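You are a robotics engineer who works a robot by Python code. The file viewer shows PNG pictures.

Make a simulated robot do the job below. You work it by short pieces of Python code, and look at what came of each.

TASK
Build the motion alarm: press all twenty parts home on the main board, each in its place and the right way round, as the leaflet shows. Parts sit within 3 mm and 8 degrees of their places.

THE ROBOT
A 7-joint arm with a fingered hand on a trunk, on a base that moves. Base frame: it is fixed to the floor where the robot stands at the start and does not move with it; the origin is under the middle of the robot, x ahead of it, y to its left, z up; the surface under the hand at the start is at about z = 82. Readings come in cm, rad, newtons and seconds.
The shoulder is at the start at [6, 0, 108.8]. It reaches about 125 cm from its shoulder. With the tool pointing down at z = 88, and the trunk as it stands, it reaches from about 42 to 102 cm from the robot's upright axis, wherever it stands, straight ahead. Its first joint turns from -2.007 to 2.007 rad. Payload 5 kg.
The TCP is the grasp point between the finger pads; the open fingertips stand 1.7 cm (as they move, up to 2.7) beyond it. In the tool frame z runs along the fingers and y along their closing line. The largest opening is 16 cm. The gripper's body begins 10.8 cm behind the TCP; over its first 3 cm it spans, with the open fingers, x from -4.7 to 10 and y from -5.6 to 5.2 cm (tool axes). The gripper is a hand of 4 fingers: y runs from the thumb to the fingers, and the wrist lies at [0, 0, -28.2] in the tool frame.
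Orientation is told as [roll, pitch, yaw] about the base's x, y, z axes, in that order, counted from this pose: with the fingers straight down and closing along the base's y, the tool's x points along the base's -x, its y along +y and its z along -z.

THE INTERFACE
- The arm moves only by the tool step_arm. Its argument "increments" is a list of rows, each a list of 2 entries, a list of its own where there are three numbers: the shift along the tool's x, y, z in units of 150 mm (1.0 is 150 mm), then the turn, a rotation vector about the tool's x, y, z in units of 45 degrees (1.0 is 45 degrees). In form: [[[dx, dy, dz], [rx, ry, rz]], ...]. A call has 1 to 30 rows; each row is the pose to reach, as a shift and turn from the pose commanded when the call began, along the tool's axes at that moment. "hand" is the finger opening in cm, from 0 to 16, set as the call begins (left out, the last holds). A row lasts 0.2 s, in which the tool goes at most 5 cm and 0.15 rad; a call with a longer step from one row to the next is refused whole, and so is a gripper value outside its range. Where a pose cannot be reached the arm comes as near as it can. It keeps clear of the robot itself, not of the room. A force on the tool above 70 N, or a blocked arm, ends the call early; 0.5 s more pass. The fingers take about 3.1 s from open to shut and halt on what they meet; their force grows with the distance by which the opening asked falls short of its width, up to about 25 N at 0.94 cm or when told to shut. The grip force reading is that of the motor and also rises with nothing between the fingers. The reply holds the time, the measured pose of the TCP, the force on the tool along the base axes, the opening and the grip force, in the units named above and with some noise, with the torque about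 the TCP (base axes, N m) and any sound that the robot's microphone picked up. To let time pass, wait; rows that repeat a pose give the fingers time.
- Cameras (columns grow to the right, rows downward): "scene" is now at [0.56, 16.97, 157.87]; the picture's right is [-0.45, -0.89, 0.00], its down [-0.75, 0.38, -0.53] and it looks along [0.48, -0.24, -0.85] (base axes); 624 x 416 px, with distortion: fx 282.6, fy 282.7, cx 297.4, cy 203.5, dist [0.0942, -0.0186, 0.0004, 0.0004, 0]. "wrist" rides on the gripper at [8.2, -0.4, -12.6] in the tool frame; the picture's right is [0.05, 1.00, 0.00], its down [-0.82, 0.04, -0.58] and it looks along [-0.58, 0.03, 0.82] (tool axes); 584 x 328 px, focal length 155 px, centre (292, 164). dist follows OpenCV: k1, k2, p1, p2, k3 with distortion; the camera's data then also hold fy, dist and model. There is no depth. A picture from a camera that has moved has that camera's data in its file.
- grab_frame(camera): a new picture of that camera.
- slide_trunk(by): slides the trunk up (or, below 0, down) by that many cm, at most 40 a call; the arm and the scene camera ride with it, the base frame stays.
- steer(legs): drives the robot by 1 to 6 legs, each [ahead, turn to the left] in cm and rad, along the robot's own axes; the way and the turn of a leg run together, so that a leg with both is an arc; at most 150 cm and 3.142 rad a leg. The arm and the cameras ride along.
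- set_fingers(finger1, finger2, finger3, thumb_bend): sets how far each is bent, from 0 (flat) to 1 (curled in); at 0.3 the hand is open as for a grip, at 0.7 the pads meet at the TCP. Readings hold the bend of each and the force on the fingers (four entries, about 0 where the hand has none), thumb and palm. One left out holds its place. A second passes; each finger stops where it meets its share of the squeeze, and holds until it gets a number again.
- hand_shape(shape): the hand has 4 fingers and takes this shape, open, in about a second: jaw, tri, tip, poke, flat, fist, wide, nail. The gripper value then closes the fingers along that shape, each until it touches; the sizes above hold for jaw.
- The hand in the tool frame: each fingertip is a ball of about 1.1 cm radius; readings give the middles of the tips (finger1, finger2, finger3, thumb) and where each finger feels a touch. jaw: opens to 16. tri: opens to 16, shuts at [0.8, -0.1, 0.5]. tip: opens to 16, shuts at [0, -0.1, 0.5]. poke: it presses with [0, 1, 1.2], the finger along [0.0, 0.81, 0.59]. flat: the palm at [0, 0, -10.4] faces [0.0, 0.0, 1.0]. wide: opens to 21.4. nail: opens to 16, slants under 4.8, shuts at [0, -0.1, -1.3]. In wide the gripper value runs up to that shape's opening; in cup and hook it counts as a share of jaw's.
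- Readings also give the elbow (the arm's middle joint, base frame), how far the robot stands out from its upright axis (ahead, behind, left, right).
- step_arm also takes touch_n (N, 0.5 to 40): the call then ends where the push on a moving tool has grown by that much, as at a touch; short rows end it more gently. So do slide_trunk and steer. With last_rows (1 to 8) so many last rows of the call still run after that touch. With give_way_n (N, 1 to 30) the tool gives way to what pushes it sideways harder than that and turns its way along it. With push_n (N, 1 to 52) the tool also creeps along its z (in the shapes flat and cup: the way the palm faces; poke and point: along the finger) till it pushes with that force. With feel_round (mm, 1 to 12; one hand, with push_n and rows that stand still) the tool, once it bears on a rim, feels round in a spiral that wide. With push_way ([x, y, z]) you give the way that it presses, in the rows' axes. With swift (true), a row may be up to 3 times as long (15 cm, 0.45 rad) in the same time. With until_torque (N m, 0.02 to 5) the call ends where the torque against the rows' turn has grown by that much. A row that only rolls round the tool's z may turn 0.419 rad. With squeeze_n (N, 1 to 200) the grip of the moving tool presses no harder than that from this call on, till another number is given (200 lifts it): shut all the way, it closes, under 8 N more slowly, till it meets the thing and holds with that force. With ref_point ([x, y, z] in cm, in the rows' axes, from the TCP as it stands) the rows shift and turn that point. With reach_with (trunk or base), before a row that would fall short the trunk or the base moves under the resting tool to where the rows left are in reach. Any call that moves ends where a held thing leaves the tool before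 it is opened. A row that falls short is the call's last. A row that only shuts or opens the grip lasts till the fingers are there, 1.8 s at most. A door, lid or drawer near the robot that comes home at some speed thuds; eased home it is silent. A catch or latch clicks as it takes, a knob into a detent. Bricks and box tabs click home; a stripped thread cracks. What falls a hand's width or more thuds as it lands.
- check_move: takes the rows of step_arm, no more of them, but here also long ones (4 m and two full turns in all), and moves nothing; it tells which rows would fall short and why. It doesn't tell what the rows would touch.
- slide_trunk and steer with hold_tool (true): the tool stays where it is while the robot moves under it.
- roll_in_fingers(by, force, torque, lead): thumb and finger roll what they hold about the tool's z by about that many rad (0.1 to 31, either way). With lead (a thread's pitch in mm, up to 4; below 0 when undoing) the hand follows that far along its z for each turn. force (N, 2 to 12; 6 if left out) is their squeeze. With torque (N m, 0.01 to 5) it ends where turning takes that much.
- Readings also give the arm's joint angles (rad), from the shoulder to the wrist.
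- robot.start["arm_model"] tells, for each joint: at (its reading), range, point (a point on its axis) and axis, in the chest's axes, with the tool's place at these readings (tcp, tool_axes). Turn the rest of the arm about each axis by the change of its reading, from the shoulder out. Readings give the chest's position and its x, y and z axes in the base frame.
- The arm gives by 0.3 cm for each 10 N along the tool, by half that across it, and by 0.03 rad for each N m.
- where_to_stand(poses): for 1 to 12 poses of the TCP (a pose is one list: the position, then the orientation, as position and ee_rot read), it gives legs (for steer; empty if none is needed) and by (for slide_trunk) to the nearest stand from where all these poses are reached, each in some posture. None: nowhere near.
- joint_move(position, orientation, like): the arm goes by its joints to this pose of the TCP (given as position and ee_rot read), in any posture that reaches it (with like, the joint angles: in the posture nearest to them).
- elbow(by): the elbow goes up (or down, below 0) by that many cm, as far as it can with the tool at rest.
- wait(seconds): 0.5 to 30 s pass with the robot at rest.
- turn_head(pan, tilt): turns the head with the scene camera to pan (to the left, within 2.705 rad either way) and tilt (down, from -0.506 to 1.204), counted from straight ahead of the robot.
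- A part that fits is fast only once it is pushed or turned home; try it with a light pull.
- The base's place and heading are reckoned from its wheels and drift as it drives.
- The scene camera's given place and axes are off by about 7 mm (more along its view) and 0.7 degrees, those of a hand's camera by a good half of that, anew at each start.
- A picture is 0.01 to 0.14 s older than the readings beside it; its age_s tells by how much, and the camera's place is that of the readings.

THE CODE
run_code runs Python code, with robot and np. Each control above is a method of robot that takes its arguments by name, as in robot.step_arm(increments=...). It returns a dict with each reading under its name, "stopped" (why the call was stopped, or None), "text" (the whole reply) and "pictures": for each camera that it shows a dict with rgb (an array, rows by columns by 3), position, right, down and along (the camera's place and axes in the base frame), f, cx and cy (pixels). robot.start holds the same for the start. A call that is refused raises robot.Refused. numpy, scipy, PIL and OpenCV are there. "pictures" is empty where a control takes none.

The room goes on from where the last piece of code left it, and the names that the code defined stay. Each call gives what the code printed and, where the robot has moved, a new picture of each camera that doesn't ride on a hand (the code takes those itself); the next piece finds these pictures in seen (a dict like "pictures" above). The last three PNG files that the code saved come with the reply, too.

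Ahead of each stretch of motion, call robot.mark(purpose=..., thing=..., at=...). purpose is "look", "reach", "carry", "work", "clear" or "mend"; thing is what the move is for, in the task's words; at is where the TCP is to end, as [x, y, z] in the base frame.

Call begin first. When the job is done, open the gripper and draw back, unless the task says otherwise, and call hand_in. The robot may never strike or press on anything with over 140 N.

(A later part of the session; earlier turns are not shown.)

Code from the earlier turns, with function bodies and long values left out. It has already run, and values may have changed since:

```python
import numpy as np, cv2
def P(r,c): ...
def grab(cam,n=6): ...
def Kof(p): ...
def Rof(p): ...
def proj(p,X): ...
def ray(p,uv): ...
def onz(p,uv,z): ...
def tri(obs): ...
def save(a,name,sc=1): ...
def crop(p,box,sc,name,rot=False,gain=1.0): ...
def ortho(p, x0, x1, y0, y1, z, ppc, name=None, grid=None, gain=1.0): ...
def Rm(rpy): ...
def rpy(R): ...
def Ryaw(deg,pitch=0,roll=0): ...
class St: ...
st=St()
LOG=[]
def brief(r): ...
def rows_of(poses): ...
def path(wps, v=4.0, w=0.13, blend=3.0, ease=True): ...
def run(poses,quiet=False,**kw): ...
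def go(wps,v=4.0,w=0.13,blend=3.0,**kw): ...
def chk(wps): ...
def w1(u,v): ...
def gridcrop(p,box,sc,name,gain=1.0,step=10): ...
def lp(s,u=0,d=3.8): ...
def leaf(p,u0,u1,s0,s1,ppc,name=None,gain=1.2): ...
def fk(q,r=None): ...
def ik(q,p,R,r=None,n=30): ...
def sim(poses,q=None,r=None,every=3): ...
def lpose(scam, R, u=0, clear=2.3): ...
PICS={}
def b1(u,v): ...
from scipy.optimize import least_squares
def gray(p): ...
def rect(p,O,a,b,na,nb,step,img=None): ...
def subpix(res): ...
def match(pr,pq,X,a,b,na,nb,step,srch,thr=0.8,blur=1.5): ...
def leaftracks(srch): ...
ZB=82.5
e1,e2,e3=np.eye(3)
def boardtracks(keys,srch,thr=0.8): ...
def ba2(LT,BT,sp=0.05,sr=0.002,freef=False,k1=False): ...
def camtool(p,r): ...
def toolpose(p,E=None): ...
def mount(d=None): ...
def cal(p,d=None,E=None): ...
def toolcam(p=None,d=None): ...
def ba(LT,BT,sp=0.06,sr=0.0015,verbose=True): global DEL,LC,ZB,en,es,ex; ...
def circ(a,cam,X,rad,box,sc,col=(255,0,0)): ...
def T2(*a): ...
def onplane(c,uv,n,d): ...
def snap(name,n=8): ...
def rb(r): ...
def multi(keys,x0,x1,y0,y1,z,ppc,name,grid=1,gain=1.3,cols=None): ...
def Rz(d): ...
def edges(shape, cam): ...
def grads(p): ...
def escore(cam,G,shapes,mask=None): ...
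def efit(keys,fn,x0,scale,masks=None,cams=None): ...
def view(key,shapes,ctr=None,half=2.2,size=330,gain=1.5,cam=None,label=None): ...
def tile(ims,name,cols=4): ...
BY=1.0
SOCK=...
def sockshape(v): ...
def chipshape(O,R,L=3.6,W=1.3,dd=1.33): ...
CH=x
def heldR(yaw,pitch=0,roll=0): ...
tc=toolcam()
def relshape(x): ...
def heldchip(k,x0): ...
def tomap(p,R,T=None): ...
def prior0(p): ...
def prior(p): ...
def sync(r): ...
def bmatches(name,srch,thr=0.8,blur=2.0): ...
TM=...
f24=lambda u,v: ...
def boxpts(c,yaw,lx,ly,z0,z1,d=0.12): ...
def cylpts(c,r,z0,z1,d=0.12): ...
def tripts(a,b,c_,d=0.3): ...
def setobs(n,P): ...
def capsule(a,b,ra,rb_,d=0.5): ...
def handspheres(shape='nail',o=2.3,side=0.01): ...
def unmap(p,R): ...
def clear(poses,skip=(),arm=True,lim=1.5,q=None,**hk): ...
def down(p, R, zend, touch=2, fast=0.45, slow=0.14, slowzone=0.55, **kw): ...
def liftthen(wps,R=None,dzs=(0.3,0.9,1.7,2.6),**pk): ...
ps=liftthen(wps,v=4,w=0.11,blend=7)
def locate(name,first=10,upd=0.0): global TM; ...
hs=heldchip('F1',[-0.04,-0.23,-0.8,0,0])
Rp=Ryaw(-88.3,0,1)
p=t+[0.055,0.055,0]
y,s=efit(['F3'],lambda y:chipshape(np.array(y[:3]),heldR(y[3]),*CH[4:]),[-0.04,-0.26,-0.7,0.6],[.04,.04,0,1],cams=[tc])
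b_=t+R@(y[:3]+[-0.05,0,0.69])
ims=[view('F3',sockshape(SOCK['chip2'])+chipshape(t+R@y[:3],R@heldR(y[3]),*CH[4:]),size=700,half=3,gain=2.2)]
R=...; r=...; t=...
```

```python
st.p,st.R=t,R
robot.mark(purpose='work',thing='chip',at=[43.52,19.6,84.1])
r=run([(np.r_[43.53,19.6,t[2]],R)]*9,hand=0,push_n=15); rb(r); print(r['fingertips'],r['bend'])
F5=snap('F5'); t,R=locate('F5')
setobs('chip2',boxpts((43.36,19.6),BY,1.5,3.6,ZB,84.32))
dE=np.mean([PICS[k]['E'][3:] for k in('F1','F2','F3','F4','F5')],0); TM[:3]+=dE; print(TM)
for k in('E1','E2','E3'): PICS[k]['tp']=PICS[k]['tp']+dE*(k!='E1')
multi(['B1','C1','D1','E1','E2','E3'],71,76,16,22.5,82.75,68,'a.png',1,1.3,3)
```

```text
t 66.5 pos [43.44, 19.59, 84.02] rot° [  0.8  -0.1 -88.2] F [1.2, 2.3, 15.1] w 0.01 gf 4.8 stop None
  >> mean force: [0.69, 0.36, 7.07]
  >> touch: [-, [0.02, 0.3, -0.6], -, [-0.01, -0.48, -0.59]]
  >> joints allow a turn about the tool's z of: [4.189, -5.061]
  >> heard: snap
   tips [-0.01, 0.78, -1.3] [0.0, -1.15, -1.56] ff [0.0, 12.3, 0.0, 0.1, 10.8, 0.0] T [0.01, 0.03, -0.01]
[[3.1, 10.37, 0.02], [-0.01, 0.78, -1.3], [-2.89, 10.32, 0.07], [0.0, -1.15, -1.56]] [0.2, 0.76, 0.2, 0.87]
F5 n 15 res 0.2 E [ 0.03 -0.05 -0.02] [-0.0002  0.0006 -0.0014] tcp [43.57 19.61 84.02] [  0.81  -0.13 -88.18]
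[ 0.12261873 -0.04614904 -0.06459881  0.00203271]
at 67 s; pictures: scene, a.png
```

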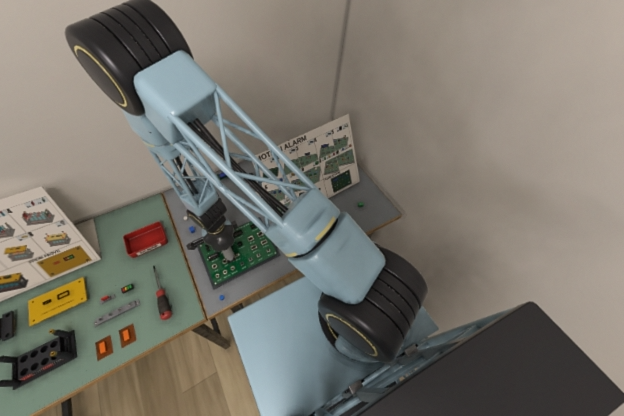

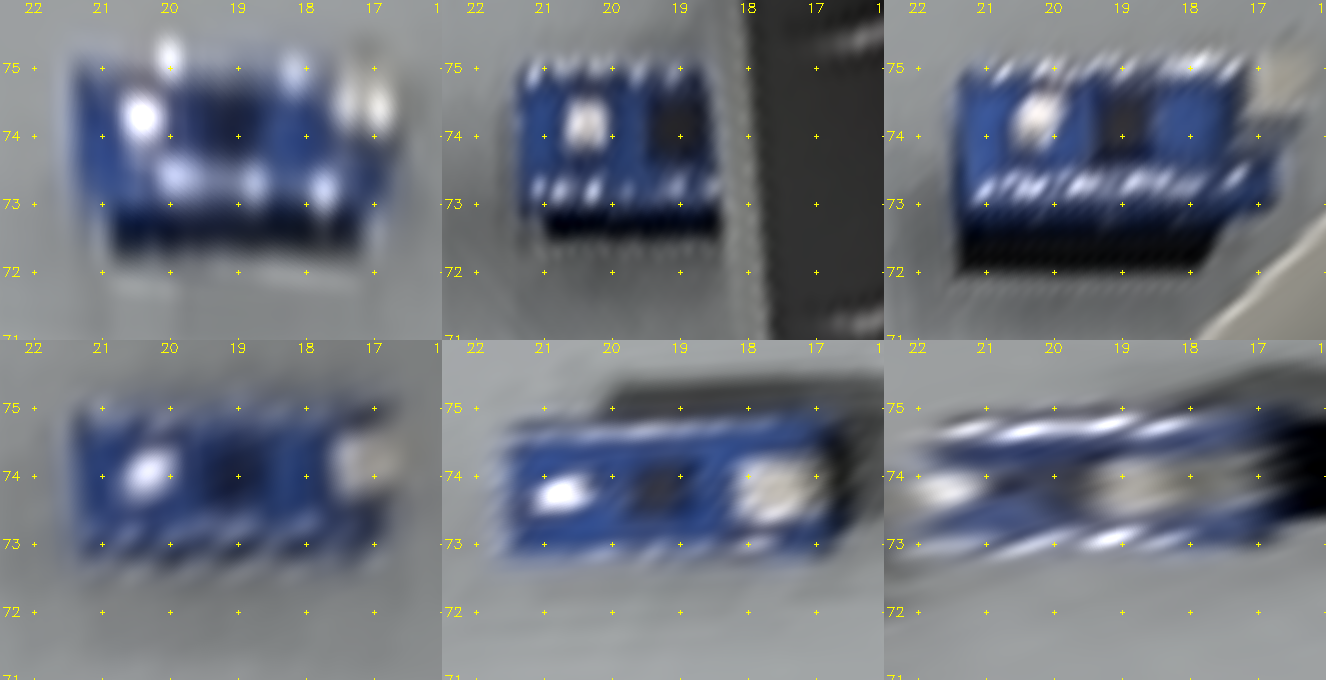

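```python
st.p,st.R=t+[0,0,-0.42],R
robot.mark(purpose='clear',thing='chip',at=[50,19.5,91])
r=go([((43.8,19.6,88),Ryaw(-86)),((50,19.5,91),Ryaw(-66))],hand=5.5)
robot.mark(purpose='reach',thing='controller',at=[73.9,19.05,84])
r=robot.hand_shape(shape='tip'); st.r=r; print(r['fingertips'],r['gripper_width'])
r=go([((66,19,90.5),Ryaw(-12)),((73.6,19.05,88),Ryaw(1))],hand=5.5,blend=6); print(r['fingertips'],r['bend'])
G1=snap('G1',12)
crop(G1,(0,0,584,328),2.4,'b.png',True,1.2)
gridcrop(G1,(150,100,440,240),4.8,'a.png',1.6,20);
```

```text
t 68.0 pos [49.89, 19.48, 91.06] rot° [  0.3  -0.1 -66.2] F [-0.1, -0.7, 0.5] w 5.51 gf 0.1 stop None
  >> joints allow a turn about the tool's z of: [4.189, -4.014]
[[3.03, 12.53, -1.52], [0.02, 8.78, 0.77], [-2.99, 12.49, -1.51], [0.05, -9.11, 0.46]] 15.79
t 71.8 pos [73.58, 19.13, 87.94] rot° [ 0.2 -0.1  1.1] F [-0.9, -0.1, -0.1] w 5.54 gf 0.1 stop None
  >> joints allow a turn about the tool's z of: [4.887, -2.269]
[[3.03, 12.53, -1.52], [-0.01, 3.85, 0.63], [-3.05, 12.26, -1.28], [0.04, -4.05, 0.34]] [0.01, 0.56, 0.02, 0.56]
at 72 s; pictures: scene, b.png, a.png
```

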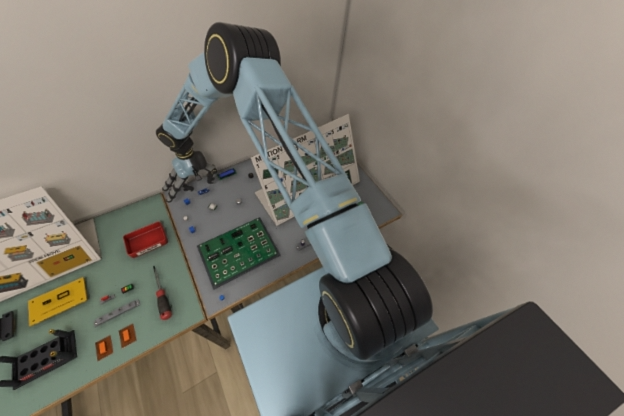

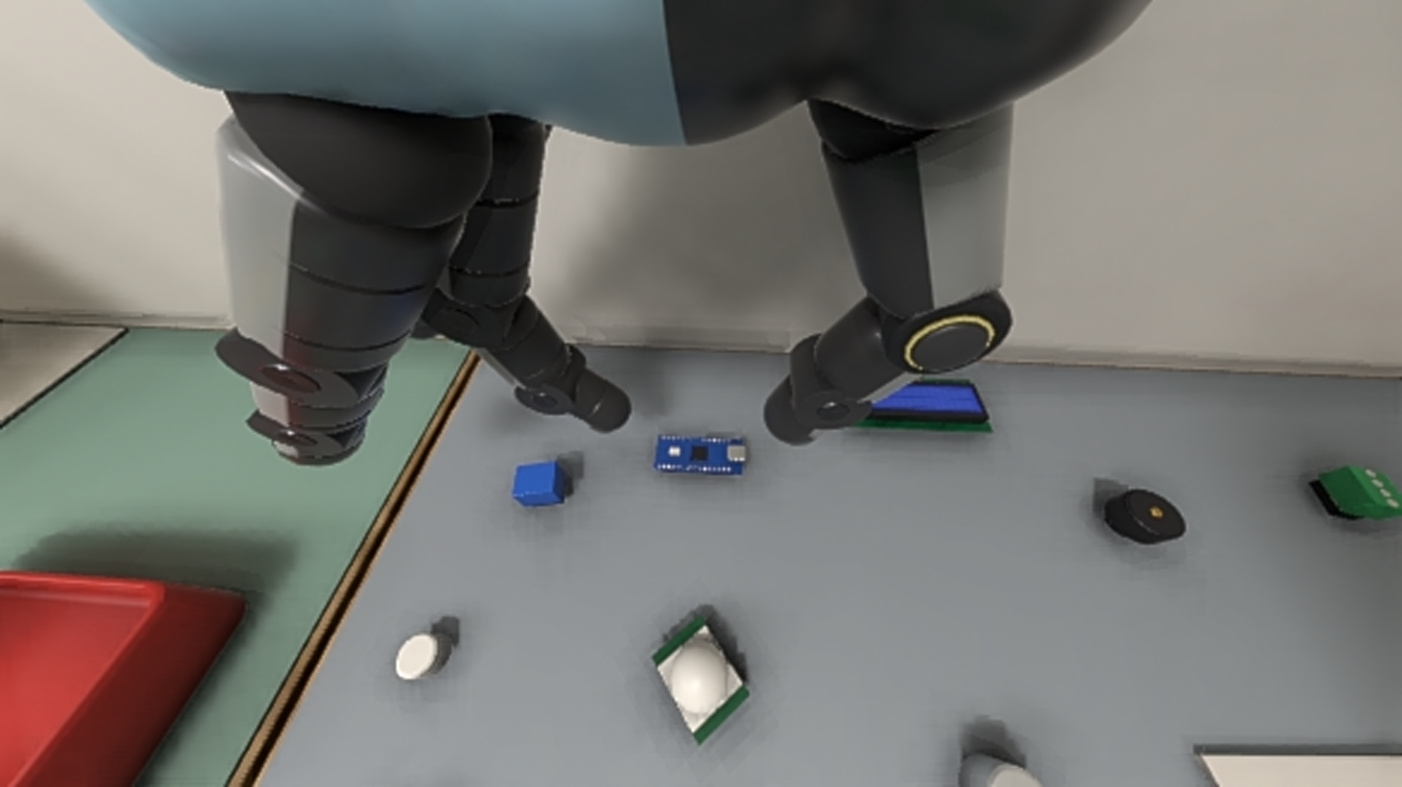

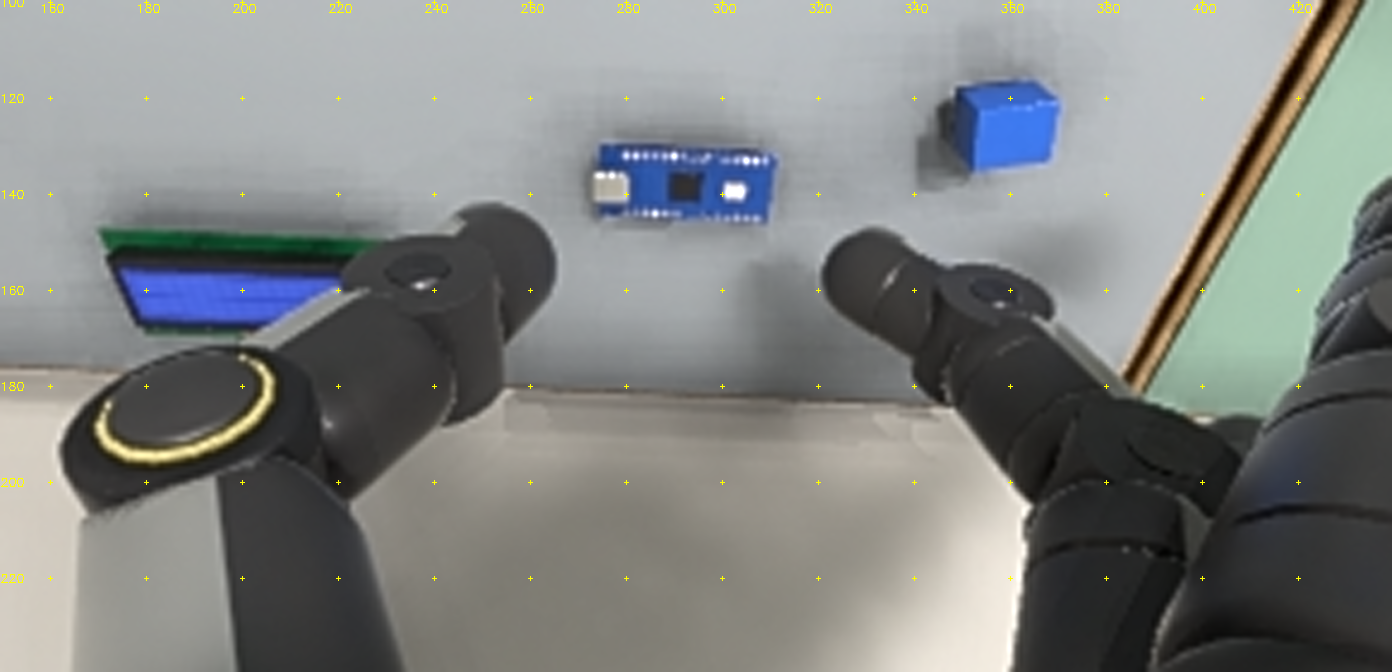

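```python
for x_ in(1.0,): print(np.round(onplane(tc,[(357,160.5),(392,194),(236.5,156),(188,182)],e1,x_),2).tolist())
def TIPGEO(o):
    h=o/2; return [(0,h+1.08,.62),(0,h*.9+2.75,-1.65),(0,5.3+h*.45,-5.3)],[(0,-h-1.28,.36),(0,-h*.9-2.5,-2.0),(0,-6.6-h*.45,-5.2)]
# controller: local x toward the plug
def ctrlshape(O,R,L=4.5,W=1.8,ux=1.88,uh=0.38,ul=.85,uw=.8): return [('rect',O,R,L,W,0),('rect',O+R@[ux,0,uh],R,ul,uw,0),('rect',O+R@[0,0,0.08],R,.8,.8,0)]
x=[73.9,19.05,82.85,-89,4.5,1.8,1.88,.38,.85,.8]
for it in range(2): x,s=efit(['G1','E1','E2'],lambda x:ctrlshape(np.array(x[:3]),Rz(x[3]),*x[4:]),x,[.08,.08,.08,1,.05,.05,.05,.06,.04,.04])
print(np.round(x,2),s); CT=x
ims=[view(k,ctrlshape(np.array(x[:3]),Rz(x[3]),*x[4:]),size=440,half=3) for k in('G1','E1','D1')]
x,s=efit(['G1'],lambda x:ctrlshape(np.array(x[:3]),Rz(x[3]),*x[4:]),CT,[.08,.08,0,1,0,0,0,0,0,0]); print(np.round(x,2),s); CTg=x
ims.append(view('G1',ctrlshape(np.array(x[:3]),Rz(x[3]),*x[4:]),size=440,half=3))
x,s=efit(['G1'],relshape,[71.5,26.6,102,1.87,1.5,.51,2.03],[.1,.1,3,0,0,0,0]); print('relB',np.round(x,2)); ims.append(view('G1',relshape(x),size=440,half=3)); relB=x
tile(ims,'a.png',3)
```

```text
[[1.0, 5.54, -1.19], [1.0, 6.57, -5.22], [1.0, -5.12, -1.41], [1.0, -7.37, -4.88]]
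[ 73.87  19.09  82.83 -89.29   4.54   1.86   1.89   0.35   0.88   0.82] 0.10741868188729015
[ 73.87  19.06  82.83 -89.15   4.54   1.86   1.89   0.35   0.88   0.82] 0.11422652718511146
relB [ 71.39  26.6  101.45   1.87   1.5    0.51   2.03]
at 72 s; pictures: a.png
```

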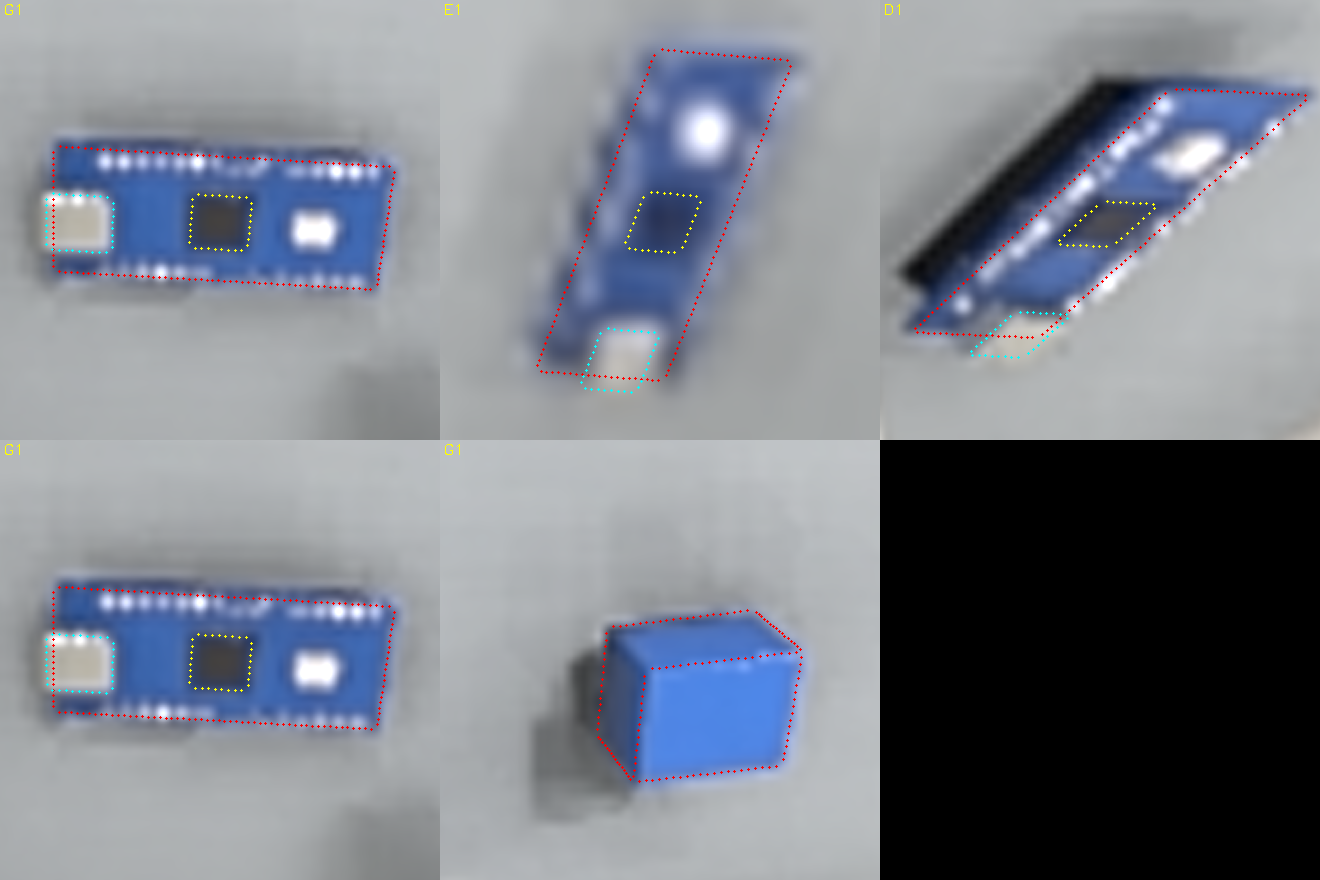

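```python
setobs('relB',boxpts(relB[:2],relB[2],1.9,1.55,82,84.06))
st.p,st.R=toolpose(G1); Rg=Ryaw(0.8); p=np.array([73.87,19.1,83.76])
clear([(p,Rg)],shape='tip',o=5.5,skip=('ctrl','table'))
r=down(p,Rg,83.45,slowzone=0.6); rb(r)
G2=snap('G2')
def heldfit(k,fn,x0,sc,show=True):
    y,s=efit([k],fn,x0,sc,cams=[tc]); print(k,np.round(y,2),round(s,3)); return y
cf=lambda y:ctrlshape(np.array(y[:3]),heldR(y[3],y[4],y[5]),*CT[4:])
y=heldfit('G2',cf,[0,-0.05,toolpose(G2)[0][2]-82.83,-90,0,0],[.08,.08,0,1,0,0]); ims=[view('G2',cf(y),size=660,half=4,cam=tc)]
if abs(y[0])<0.2 and abs(y[1])<0.35:
    r=run([(st.p,st.R)],hand=3.6,squeeze_n=6); rb(r); print(r['fingertips'])
    G3=snap('G3'); y=heldfit('G3',cf,y,[.06,.08,0,1,0,0]); ims.append(view('G3',cf(y),size=660,half=4,cam=tc))
tile(ims,'a.png')
```

```text
clear(1): [('wrist-backwall', 0.58, 0), ('f2-relB', 1.34, 0)] q [-0.    1.24  0.41  1.36 -0.65  0.67 -0.91]
t 75.2 pos [73.6, 18.9, 83.88] rot° [ 0.3 -0.1  0.5] F [-0.4, 0.3, 0.9] w 5.56 gf 0.1 stop stopped in row 14: the force on the tool changed by as much as was asked; the commanded pose now lies on the row's line, as far along as the tool got
  >> touch: [-, [0.2, 3.83, 1.87], -, [0.32, -4.6, 1.81]]
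  >> joints allow a turn about the tool's z of: [4.887, -2.269]
  >> stopped in row 14: the force on the tool changed by as much as was asked; the commanded pose now lies on the row's line, as far along as the tool got
   tips [-0.01, 3.85, 0.63] [0.04, -4.05, 0.34] ff [0.0, 0.5, 0.1, 0.0, 0.4, 0.0] T [-0.03, -0.02, 0.01]
G2 [ 8.000e-02  1.300e-01  9.800e-01 -9.034e+01  0.000e+00  0.000e+00] 0.1
t 75.9 pos [73.6, 18.88, 83.91] rot° [ 0.2 -0.1  0.5] F [-0.5, -0.8, 2.6] w 4.4 gf 3.8 stop None
  >> mean force: [-0.07, -0.81, 1.05]
  >> touch: [-, [-0.05, 2.32, 0.97], -, [0.05, -3.35, 1.44]]
  >> joints allow a turn about the tool's z of: [4.887, -2.269]
   tips [-0.08, 3.21, 0.68] [0.06, -3.53, 0.36] ff [0.1, 0.9, 0.0, 0.0, 2.1, 0.0] T [-0.04, 0.02, -0.01]
[[3.03, 12.53, -1.52], [-0.08, 3.21, 0.68], [-2.99, 12.51, -1.48], [0.06, -3.53, 0.36]]
G3 [ 8.000e-02 -3.000e-02  9.800e-01 -9.084e+01  0.000e+00  0.000e+00] 0.098
at 76 s; pictures: scene, a.png
```

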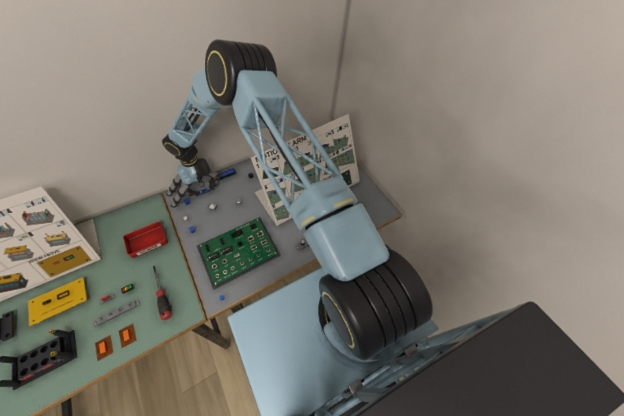

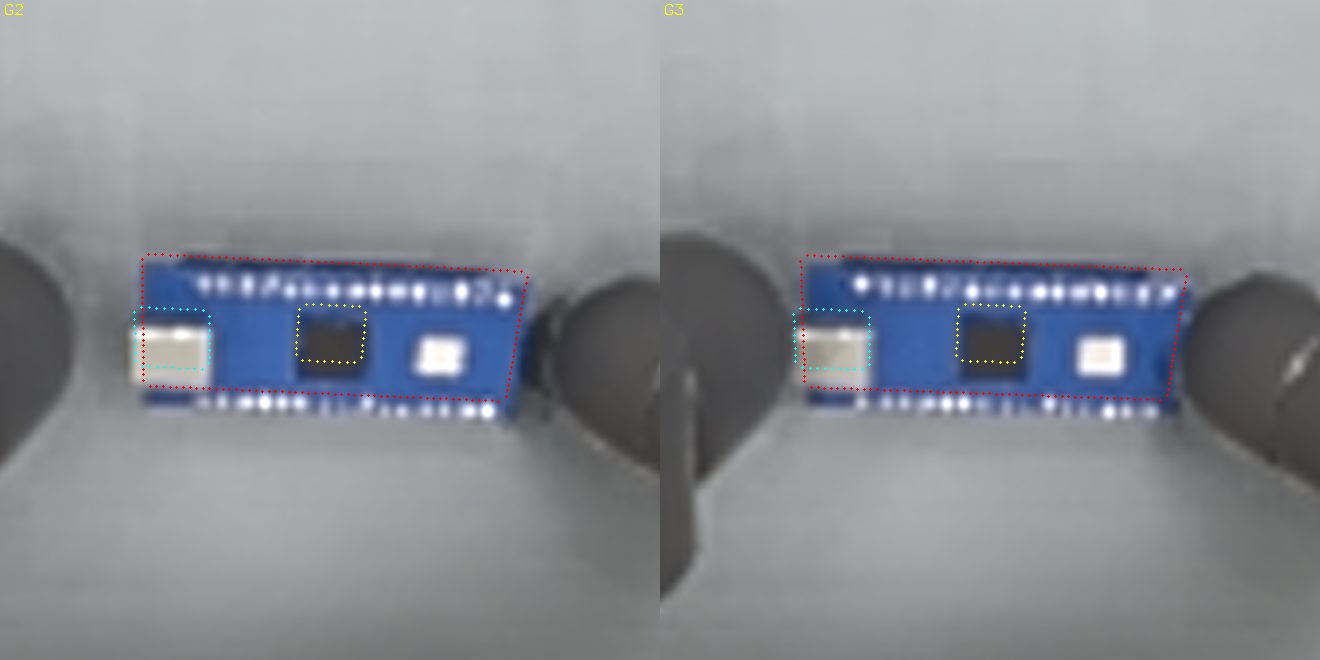

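```python
def ctrlshape(O,R,L=4.5,W=1.8,ux=1.88,uh=0.38,ul=.85,uw=.8): return [('box',O,R,L,W,-0.3,0),('box',O+R@[ux,0,0],R,ul,uw,0,uh),('rect',O+R@[0,0,0.08],R,.8,.8,0),('rect',O+R@[-1.35,0,0.15],R,.55,.5,0)]
y=heldfit('G3',cf,[-0.12,-0.03,1.05,-90.5,0,0],[.04,.04,0,1,0,0]); ims=[view('G3',cf(y),size=660,half=4,cam=tc)]
p=st.p.copy()
robot.mark(purpose='carry',thing='controller',at=[47.86,14.1,85.4])
r=run([(p+[0,0,d],st.R) for d in (0.04,0.07,0.1,0.3,0.8,1.6)],hand=3.3,squeeze_n=7); rb(r); print(r['fingertips'])
G4=snap('G4'); y=heldfit('G4',cf,y,[.04,.04,0,1,0,0]); ims.append(view('G4',cf(y),size=660,half=4,cam=tc))
tile(ims,'a.png')
```

```text
G3 [-1.500e-01 -3.000e-02  1.050e+00 -9.169e+01  0.000e+00  0.000e+00] 0.12
t 77.6 pos [73.54, 18.67, 85.37] rot° [ 0.3 -0.1  0.5] F [-0.5, 0.1, -0.8] w 3.12 gf 3.7 stop None
  >> touch: [-, [-0.19, 2.22, 1.69], -, [-0.04, -1.54, 0.64]]
  >> joints allow a turn about the tool's z of: [4.887, -2.269]
   tips [0.02, 2.43, 0.49] [-0.01, -2.73, 0.35] ff [0.1, 3.3, 0.0, 0.0, 3.2, 0.1] T [0.02, -0.04, 0.02]
[[3.04, 9.88, 0.28], [0.02, 2.43, 0.49], [-3.02, 9.69, 0.44], [-0.01, -2.73, 0.35]]
G4 [-8.00e-02 -5.00e-02  1.05e+00 -9.28e+01  0.00e+00  0.00e+00] 0.064
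at 78 s; pictures: scene, a.png
```

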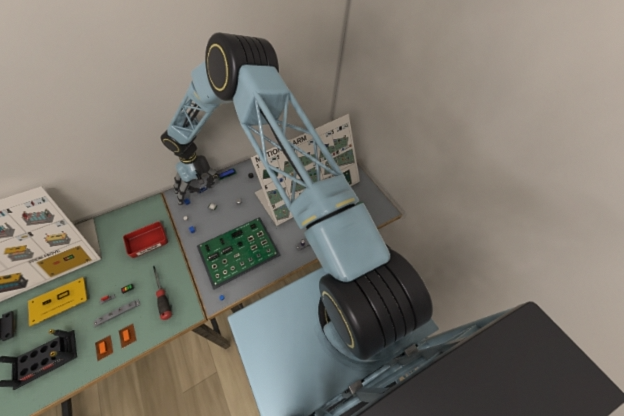

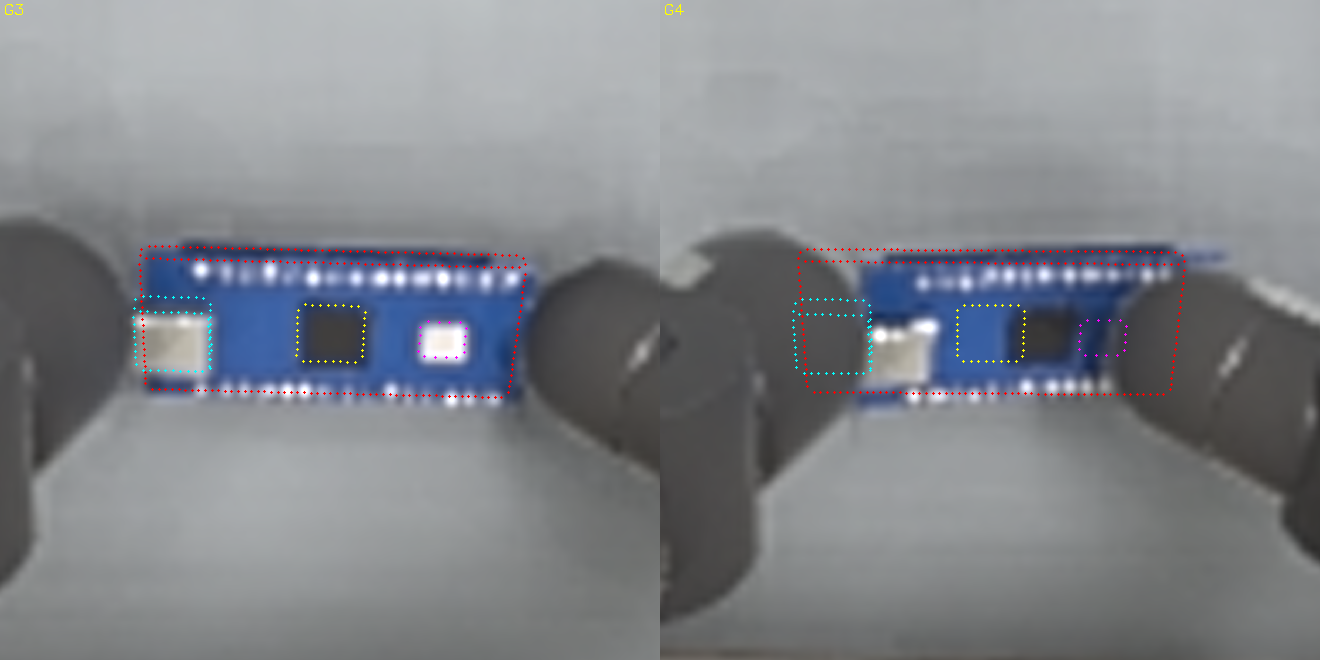

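```python
robot.mark(purpose='mend',thing='controller',at=[73.8,19.1,83.9])
sync(st.r); p=st.p.copy()
r=run([(p+[0,0,-d],st.R) for d in (0.3,0.5,0.65,0.8,0.95,1.1)],touch_n=2.5); rb(r)
r=run([(st.p,st.R),(st.p+[0,0,.2],st.R)],hand=5.6); rb(r); print(r['fingertips'])
G5=snap('G5')
wf=lambda x:ctrlshape(np.array(x[:3]),Rz(x[3]),*CT[4:])
x=[73.85,19.3,82.83,-89]
for it in range(2): x,s=efit(['G5'],wf,x,[.15,.25,0,2])
print(np.round(x,2),s,toolpose(G5)[0]); tile([view('G5',wf(x),size=660,half=4)],'a.png')
```

```text
t 79.0 pos [73.63, 19.02, 84.75] rot° [ 0.3 -0.1  0.5] F [0.1, -0.2, 0.0] w 3.09 gf 0.5 stop stopped in row 5: the force on the tool changed by as much as was asked; the commanded pose now lies on the row's line, as far along as the tool got
  >> joints allow a turn about the tool's z of: [4.887, -2.269]
  >> stopped in row 5: the force on the tool changed by as much as was asked; the commanded pose now lies on the row's line, as far along as the tool got
   tips [0.01, 2.46, 0.61] [-0.07, -2.76, 0.38] ff [0.0, 0.1, 0.0, 0.0, 0.0, 0.0] T [0.0, 0.05, -0.01]
t 80.3 pos [73.56, 19.02, 84.9] rot° [ 0.3 -0.1  0.5] F [1.0, 0.0, 0.8] w 5.63 gf 0.2 stop None
  >> joints allow a turn about the tool's z of: [4.887, -2.269]
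   tips [-0.08, 3.79, 0.59] [-0.02, -4.14, 0.4] ff [0.1, 0.0, 0.0, 0.1, 0.1, 0.0] T [-0.01, -0.01, -0.01]
[[3.0, 12.5, -1.55], [-0.08, 3.79, 0.59], [-3.0, 12.4, -1.52], [-0.02, -4.14, 0.4]]
[ 73.89  19.54  82.83 -89.79] 0.11387381208707135 [73.66069588 19.01538576 84.84506883]
at 80 s; pictures: scene, a.png
```

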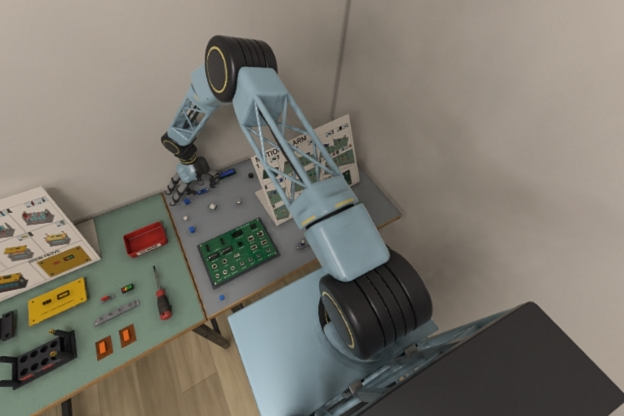

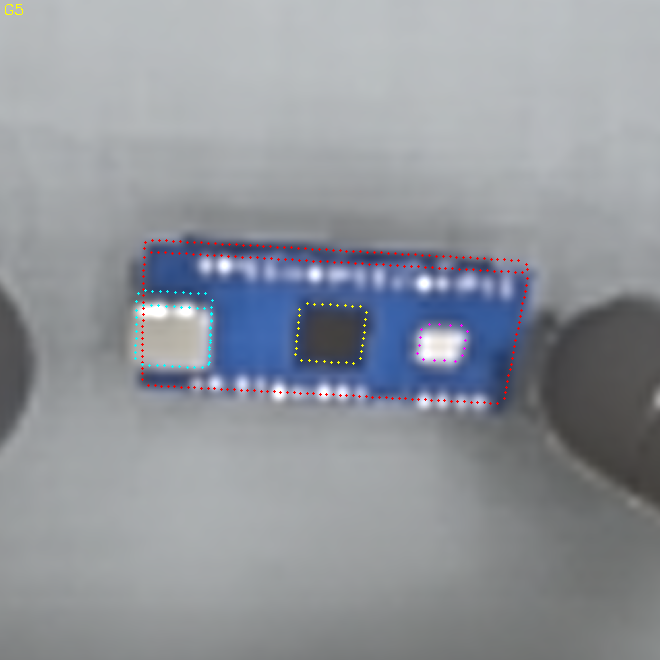

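```python
st.p,st.R=toolpose(G5); Rg=Ryaw(0.2); p=np.array([73.89,19.6,83.8])
r=down(p,Rg,83.55,slowzone=0.6,fast=0.3); rb(r)
G6=snap('G6'); y=heldfit('G6',cf,[0,-0.05,1.05,-90,0,0],[.05,.08,0,1,0,0]); ims=[view('G6',cf(y),size=660,half=4,cam=tc)]
r=run([(st.p,st.R)]*5,hand=3.3,squeeze_n=6,push_n=2); rb(r); print(r['fingertips'])
G7=snap('G7'); y=heldfit('G7',cf,y,[.04,.08,0,1,0,0]); ims.append(view('G7',cf(y),size=660,half=4,cam=tc)); print(toolpose(G7)[0])
tile(ims,'a.png')
```

```text
t 82.6 pos [73.81, 19.42, 83.82] rot° [-0.2  0.2  0.5] F [0.4, -0.4, 1.4] w 5.63 gf 0.1 stop stopped in row 7: the force on the tool changed by as much as was asked; the commanded pose now lies on the row's line, as far along as the tool got
  >> touch: [-, [-0.14, 3.79, 1.89], -, -]
  >> joints allow a turn about the tool's z of: [4.887, -2.269]
  >> stopped in row 7: the force on the tool changed by as much as was asked; the commanded pose now lies on the row's line, as far along as the tool got
   tips [-0.08, 3.79, 0.59] [-0.02, -4.14, 0.4] ff [0.1, 1.6, 0.0, 0.1, 0.0, 0.1] T [0.07, 0.04, 0.0]
G6 [-5.000e-02 -2.000e-02  1.050e+00 -8.909e+01  0.000e+00  0.000e+00] 0.114
t 84.5 pos [73.82, 19.42, 83.87] rot° [-0.2  0.1  0.5] F [-0.2, -0.3, 2.7] w 4.24 gf 5.8 stop None
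  >> mean force: [0.14, -0.1, 1.54]
  >> touch: [-, [0.06, 2.34, 0.98], -, [-0.01, -2.27, 0.62]]
  >> joints allow a turn about the tool's z of: [4.887, -2.269]
   tips [0.05, 3.12, 0.6] [0.01, -3.42, 0.38] ff [0.0, 4.8, 0.0, 0.0, 5.0, 0.0] T [0.05, 0.02, -0.01]
[[2.9, 9.6, 0.4], [0.05, 3.12, 0.6], [-2.94, 9.68, 0.24], [0.01, -3.42, 0.38]]
G7 [-4.00e-02  1.00e-02  1.05e+00 -8.86e+01  0.00e+00  0.00e+00] 0.113
[73.94846708 19.43251885 83.81320115]
at 85 s; pictures: scene, a.png
```

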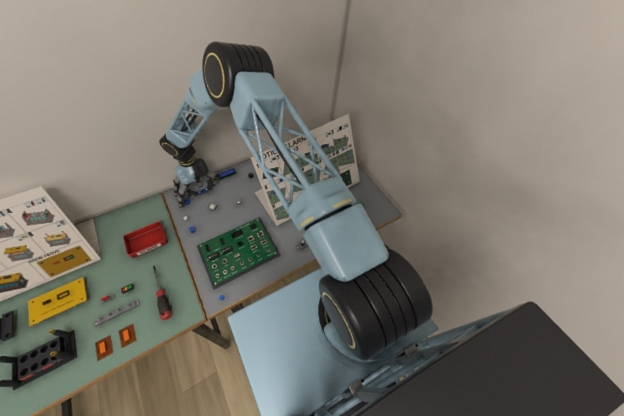

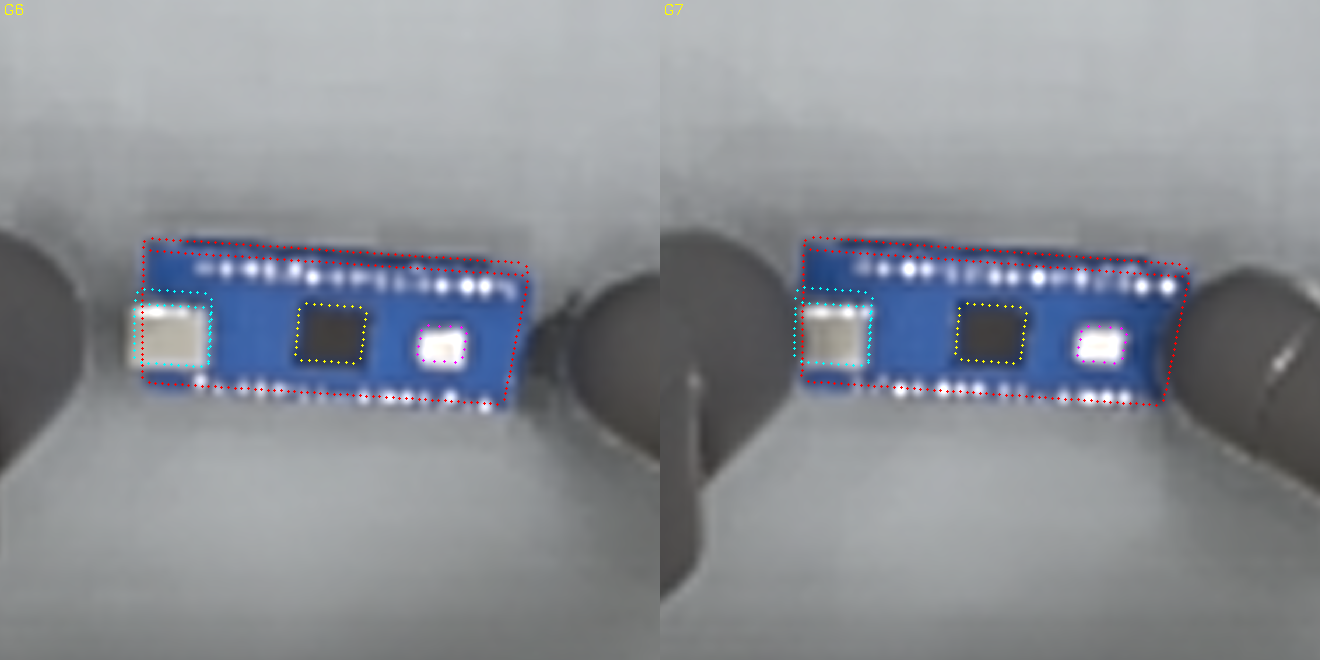

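```python
st.p,st.R=toolpose(G7); st.p=st.p-[0,0,.05]; p=st.p.copy()
robot.mark(purpose='carry',thing='controller',at=[47.86,14.1,85.5])
r=run([(p+[0,0,d],st.R) for d in (0.25,0.8,1.6,2.4)]); rb(r)
G8=snap('G8'); y=heldfit('G8',cf,y,[.04,.04,0,1,0,0]); ims=[view('G8',cf(y),size=660,half=4,cam=tc)]
setobs('ctrl',None)
wps=[((70,19,90),Ryaw(-15)),((55,16.5,91),Ryaw(-110)),((47.86,14.1,88),Ryaw(-178))]
ps=path(wps,w=0.135,blend=5); clear(ps,shape='tip',o=4.3,side=0.26)
tile(ims,'a.png')
```

```text
t 85.9 pos [73.69, 19.48, 85.4] rot° [-0.2  0.1  0.5] F [0.5, -1.4, -0.3] w 3.21 gf 0.1 stop stopped in row 4: the held thing left the tool; the commanded pose is now the measured one
  >> joints allow a turn about the tool's z of: [4.887, -2.269]
  >> stopped in row 4: the held thing left the tool; the commanded pose is now the measured one
   tips [-0.02, 2.73, 0.58] [-0.04, -2.91, 0.39] ff [0.0, 0.1, 0.0, 0.0, 0.0, 0.0] T [-0.01, 0.03, -0.01]
G8 [-8.000e-02  8.000e-02  1.050e+00 -8.778e+01  0.000e+00  0.000e+00] 0.043
clear(25): [] q [-0.37  0.9  -0.09  2.15  0.61  0.12  1.24]
at 86 s; pictures: scene, a.png
```

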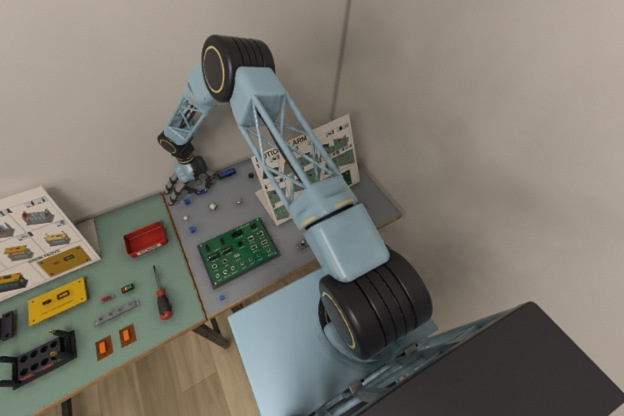

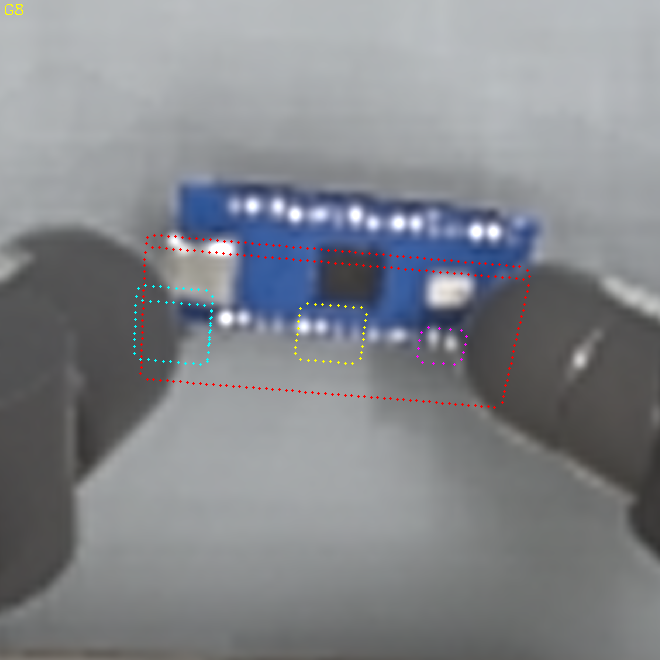

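```python
for l in LOG:
    if l['shape']=='nail' and l['gripper_width']>2.5: print(l['clock'],l['bend'],l['fingertips'],l['gripper_width'])
x=[73.85,19.8,82.83,-88]
for it in range(2): x,s=efit(['G8'],wf,x,[.15,.2,0,2])
print(np.round(x,2),s,toolpose(G8)[0]); CTp=x
tile([view('G8',wf(x),size=440,half=4),view('D1',[],ctr=[73.87,19.06,82.5],size=440,half=4),view('B1',[],ctr=[73.87,19.06,82.5],size=440,half=4)],'a.png')
```

```text
16.2 [0.01, 0.68, 0.02, 0.43] [[3.03, 12.47, -1.53], [-0.03, 2.56, -1.14], [-3.0, 12.45, -1.48], [0.0, -4.17, -0.56]] 4.57
68.0 [0.01, 0.59, 0.02, 0.42] [[3.03, 12.53, -1.52], [-0.04, 3.91, -0.59], [-2.99, 12.49, -1.51], [-0.02, -3.93, -0.71]] 5.51
[ 73.9   19.8   82.83 -91.72] 0.11332326021167724 [73.83113157 19.47713159 85.32895754]
at 86 s; pictures: a.png
```

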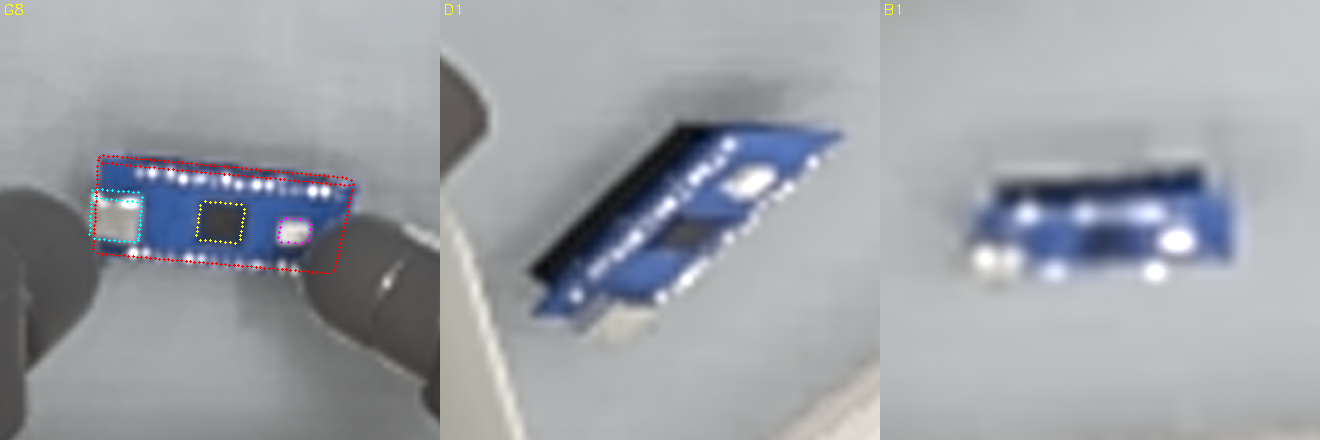

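```python
st.p,st.R=toolpose(G8)
robot.mark(purpose='mend',thing='controller',at=[73.9,19.8,82.3])
Rg=Ryaw(-1.5)
r=go([((73.9,19.8,87.5),Rg)],v=2.5)
r=robot.hand_shape(shape='nail'); st.r=r
r=run([(np.array([73.9,19.8,z]),Rg) for z in (87.3,87,86.6,86.2,85.8,85.4,85.1,84.9,84.8)],hand=5.2); rb(r); print(r['fingertips'],r['bend'])
G9=snap('G9'); x,s=efit(['G9'],wf,CTp,[.1,.1,0,1]); print(np.round(x,2),toolpose(G9)[0])
gridcrop(G9,(200,120,400,200),7,'a.png',1.6);
```

```text
t 86.9 pos [73.9, 19.89, 87.71] rot° [-0.3 -0.1 -1.3] F [0.9, -1.2, 0.5] w 3.31 gf 0.0 stop None
  >> joints allow a turn about the tool's z of: [4.887, -2.443]
t 90.1 pos [73.83, 19.85, 85.0] rot° [-0.2 -0.1 -1.3] F [-0.5, -0.2, -0.1] w 5.75 gf 0.1 stop None
  >> joints allow a turn about the tool's z of: [4.887, -2.443]
   tips [0.03, 3.62, -0.86] [-0.05, -4.18, -0.52] ff [0.0, 0.0, 0.0, 0.1, 0.0, 0.0] T [0.02, -0.01, 0.01]
[[3.03, 12.36, -1.58], [0.03, 3.62, -0.86], [-3.01, 12.49, -1.44], [-0.05, -4.18, -0.52]] [0.02, 0.6, 0.01, 0.42]
[ 73.88  19.95  82.83 -91.79] [73.89770338 19.83496518 84.92691288]
at 90 s; pictures: scene, a.png
```

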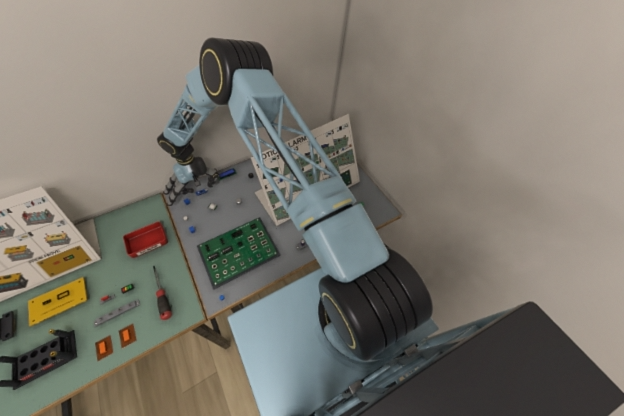

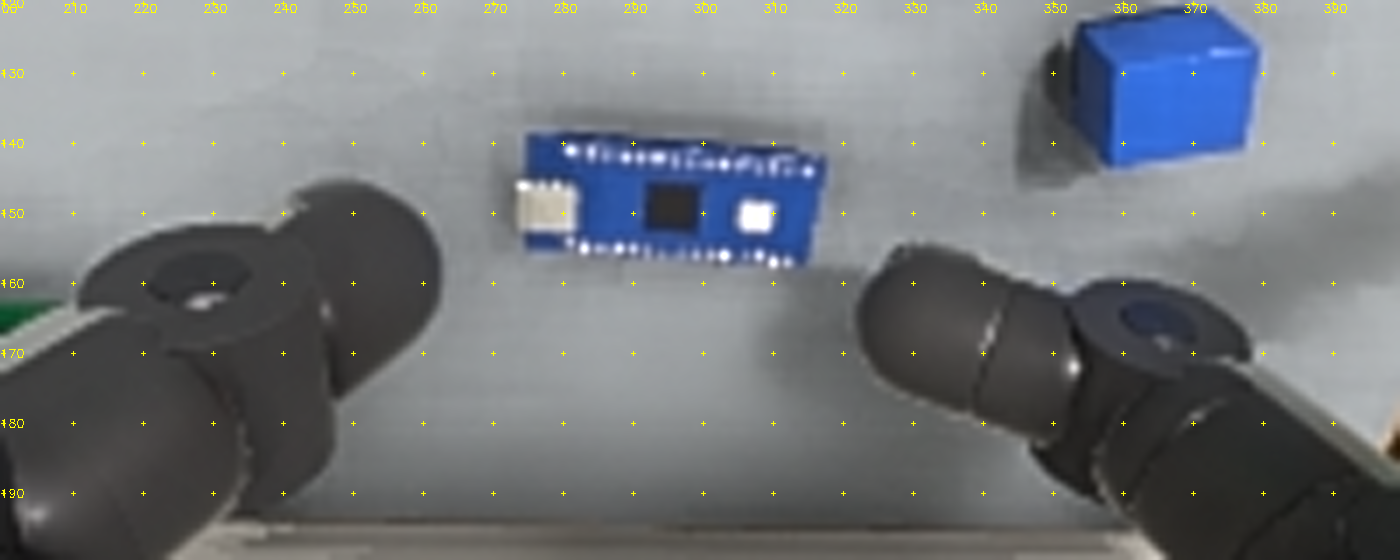

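```python
st.p,st.R=toolpose(G9); CTp=x; Rg=Ryaw(-1.8)
r=run([(np.array([73.88,20.02,z]),Rg) for z in (84.7,84.4,84.2,84.1)],hand=4.75); rb(r); print(r['fingertips'],r['bend'])
G10=snap('G10'); x,s=efit(['G10'],wf,CTp,[.1,.1,0,1]); print(np.round(x,2),toolpose(G10)[0])
gridcrop(G10,(200,120,400,200),7,'a.png',1.6);
print(robot.check_move(increments=[[[0,0,0],[0,0,0]]])['text'])
```

```text
t 91.4 pos [73.82, 19.94, 84.02] rot° [ 0.1 -0.2 -1.9] F [0.2, -0.2, 0.4] w 4.81 gf 0.0 stop None
  >> joints allow a turn about the tool's z of: [4.887, -2.443]
   tips [-0.04, 3.41, -1.23] [0.04, -3.61, -1.47] ff [0.0, 0.0, 0.0, 0.0, 0.0, 0.0] T [0.01, 0.01, -0.01]
[[2.95, 12.12, -1.34], [-0.04, 3.41, -1.23], [-3.01, 12.49, -1.44], [0.04, -3.61, -1.47]] [0.03, 0.63, 0.02, 0.46]
[ 73.87  19.9   82.83 -92.21] [73.91824497 19.94436969 84.00469217]
every row is in reach
fingertips at the last pose, as now bent (base frame): [[71.2, 32.3, 85.4], [73.9, 23.4, 85.4], [77.2, 32.4, 85.7], [73.6, 16.4, 85.6]]
at 91 s; pictures: scene, a.png
```

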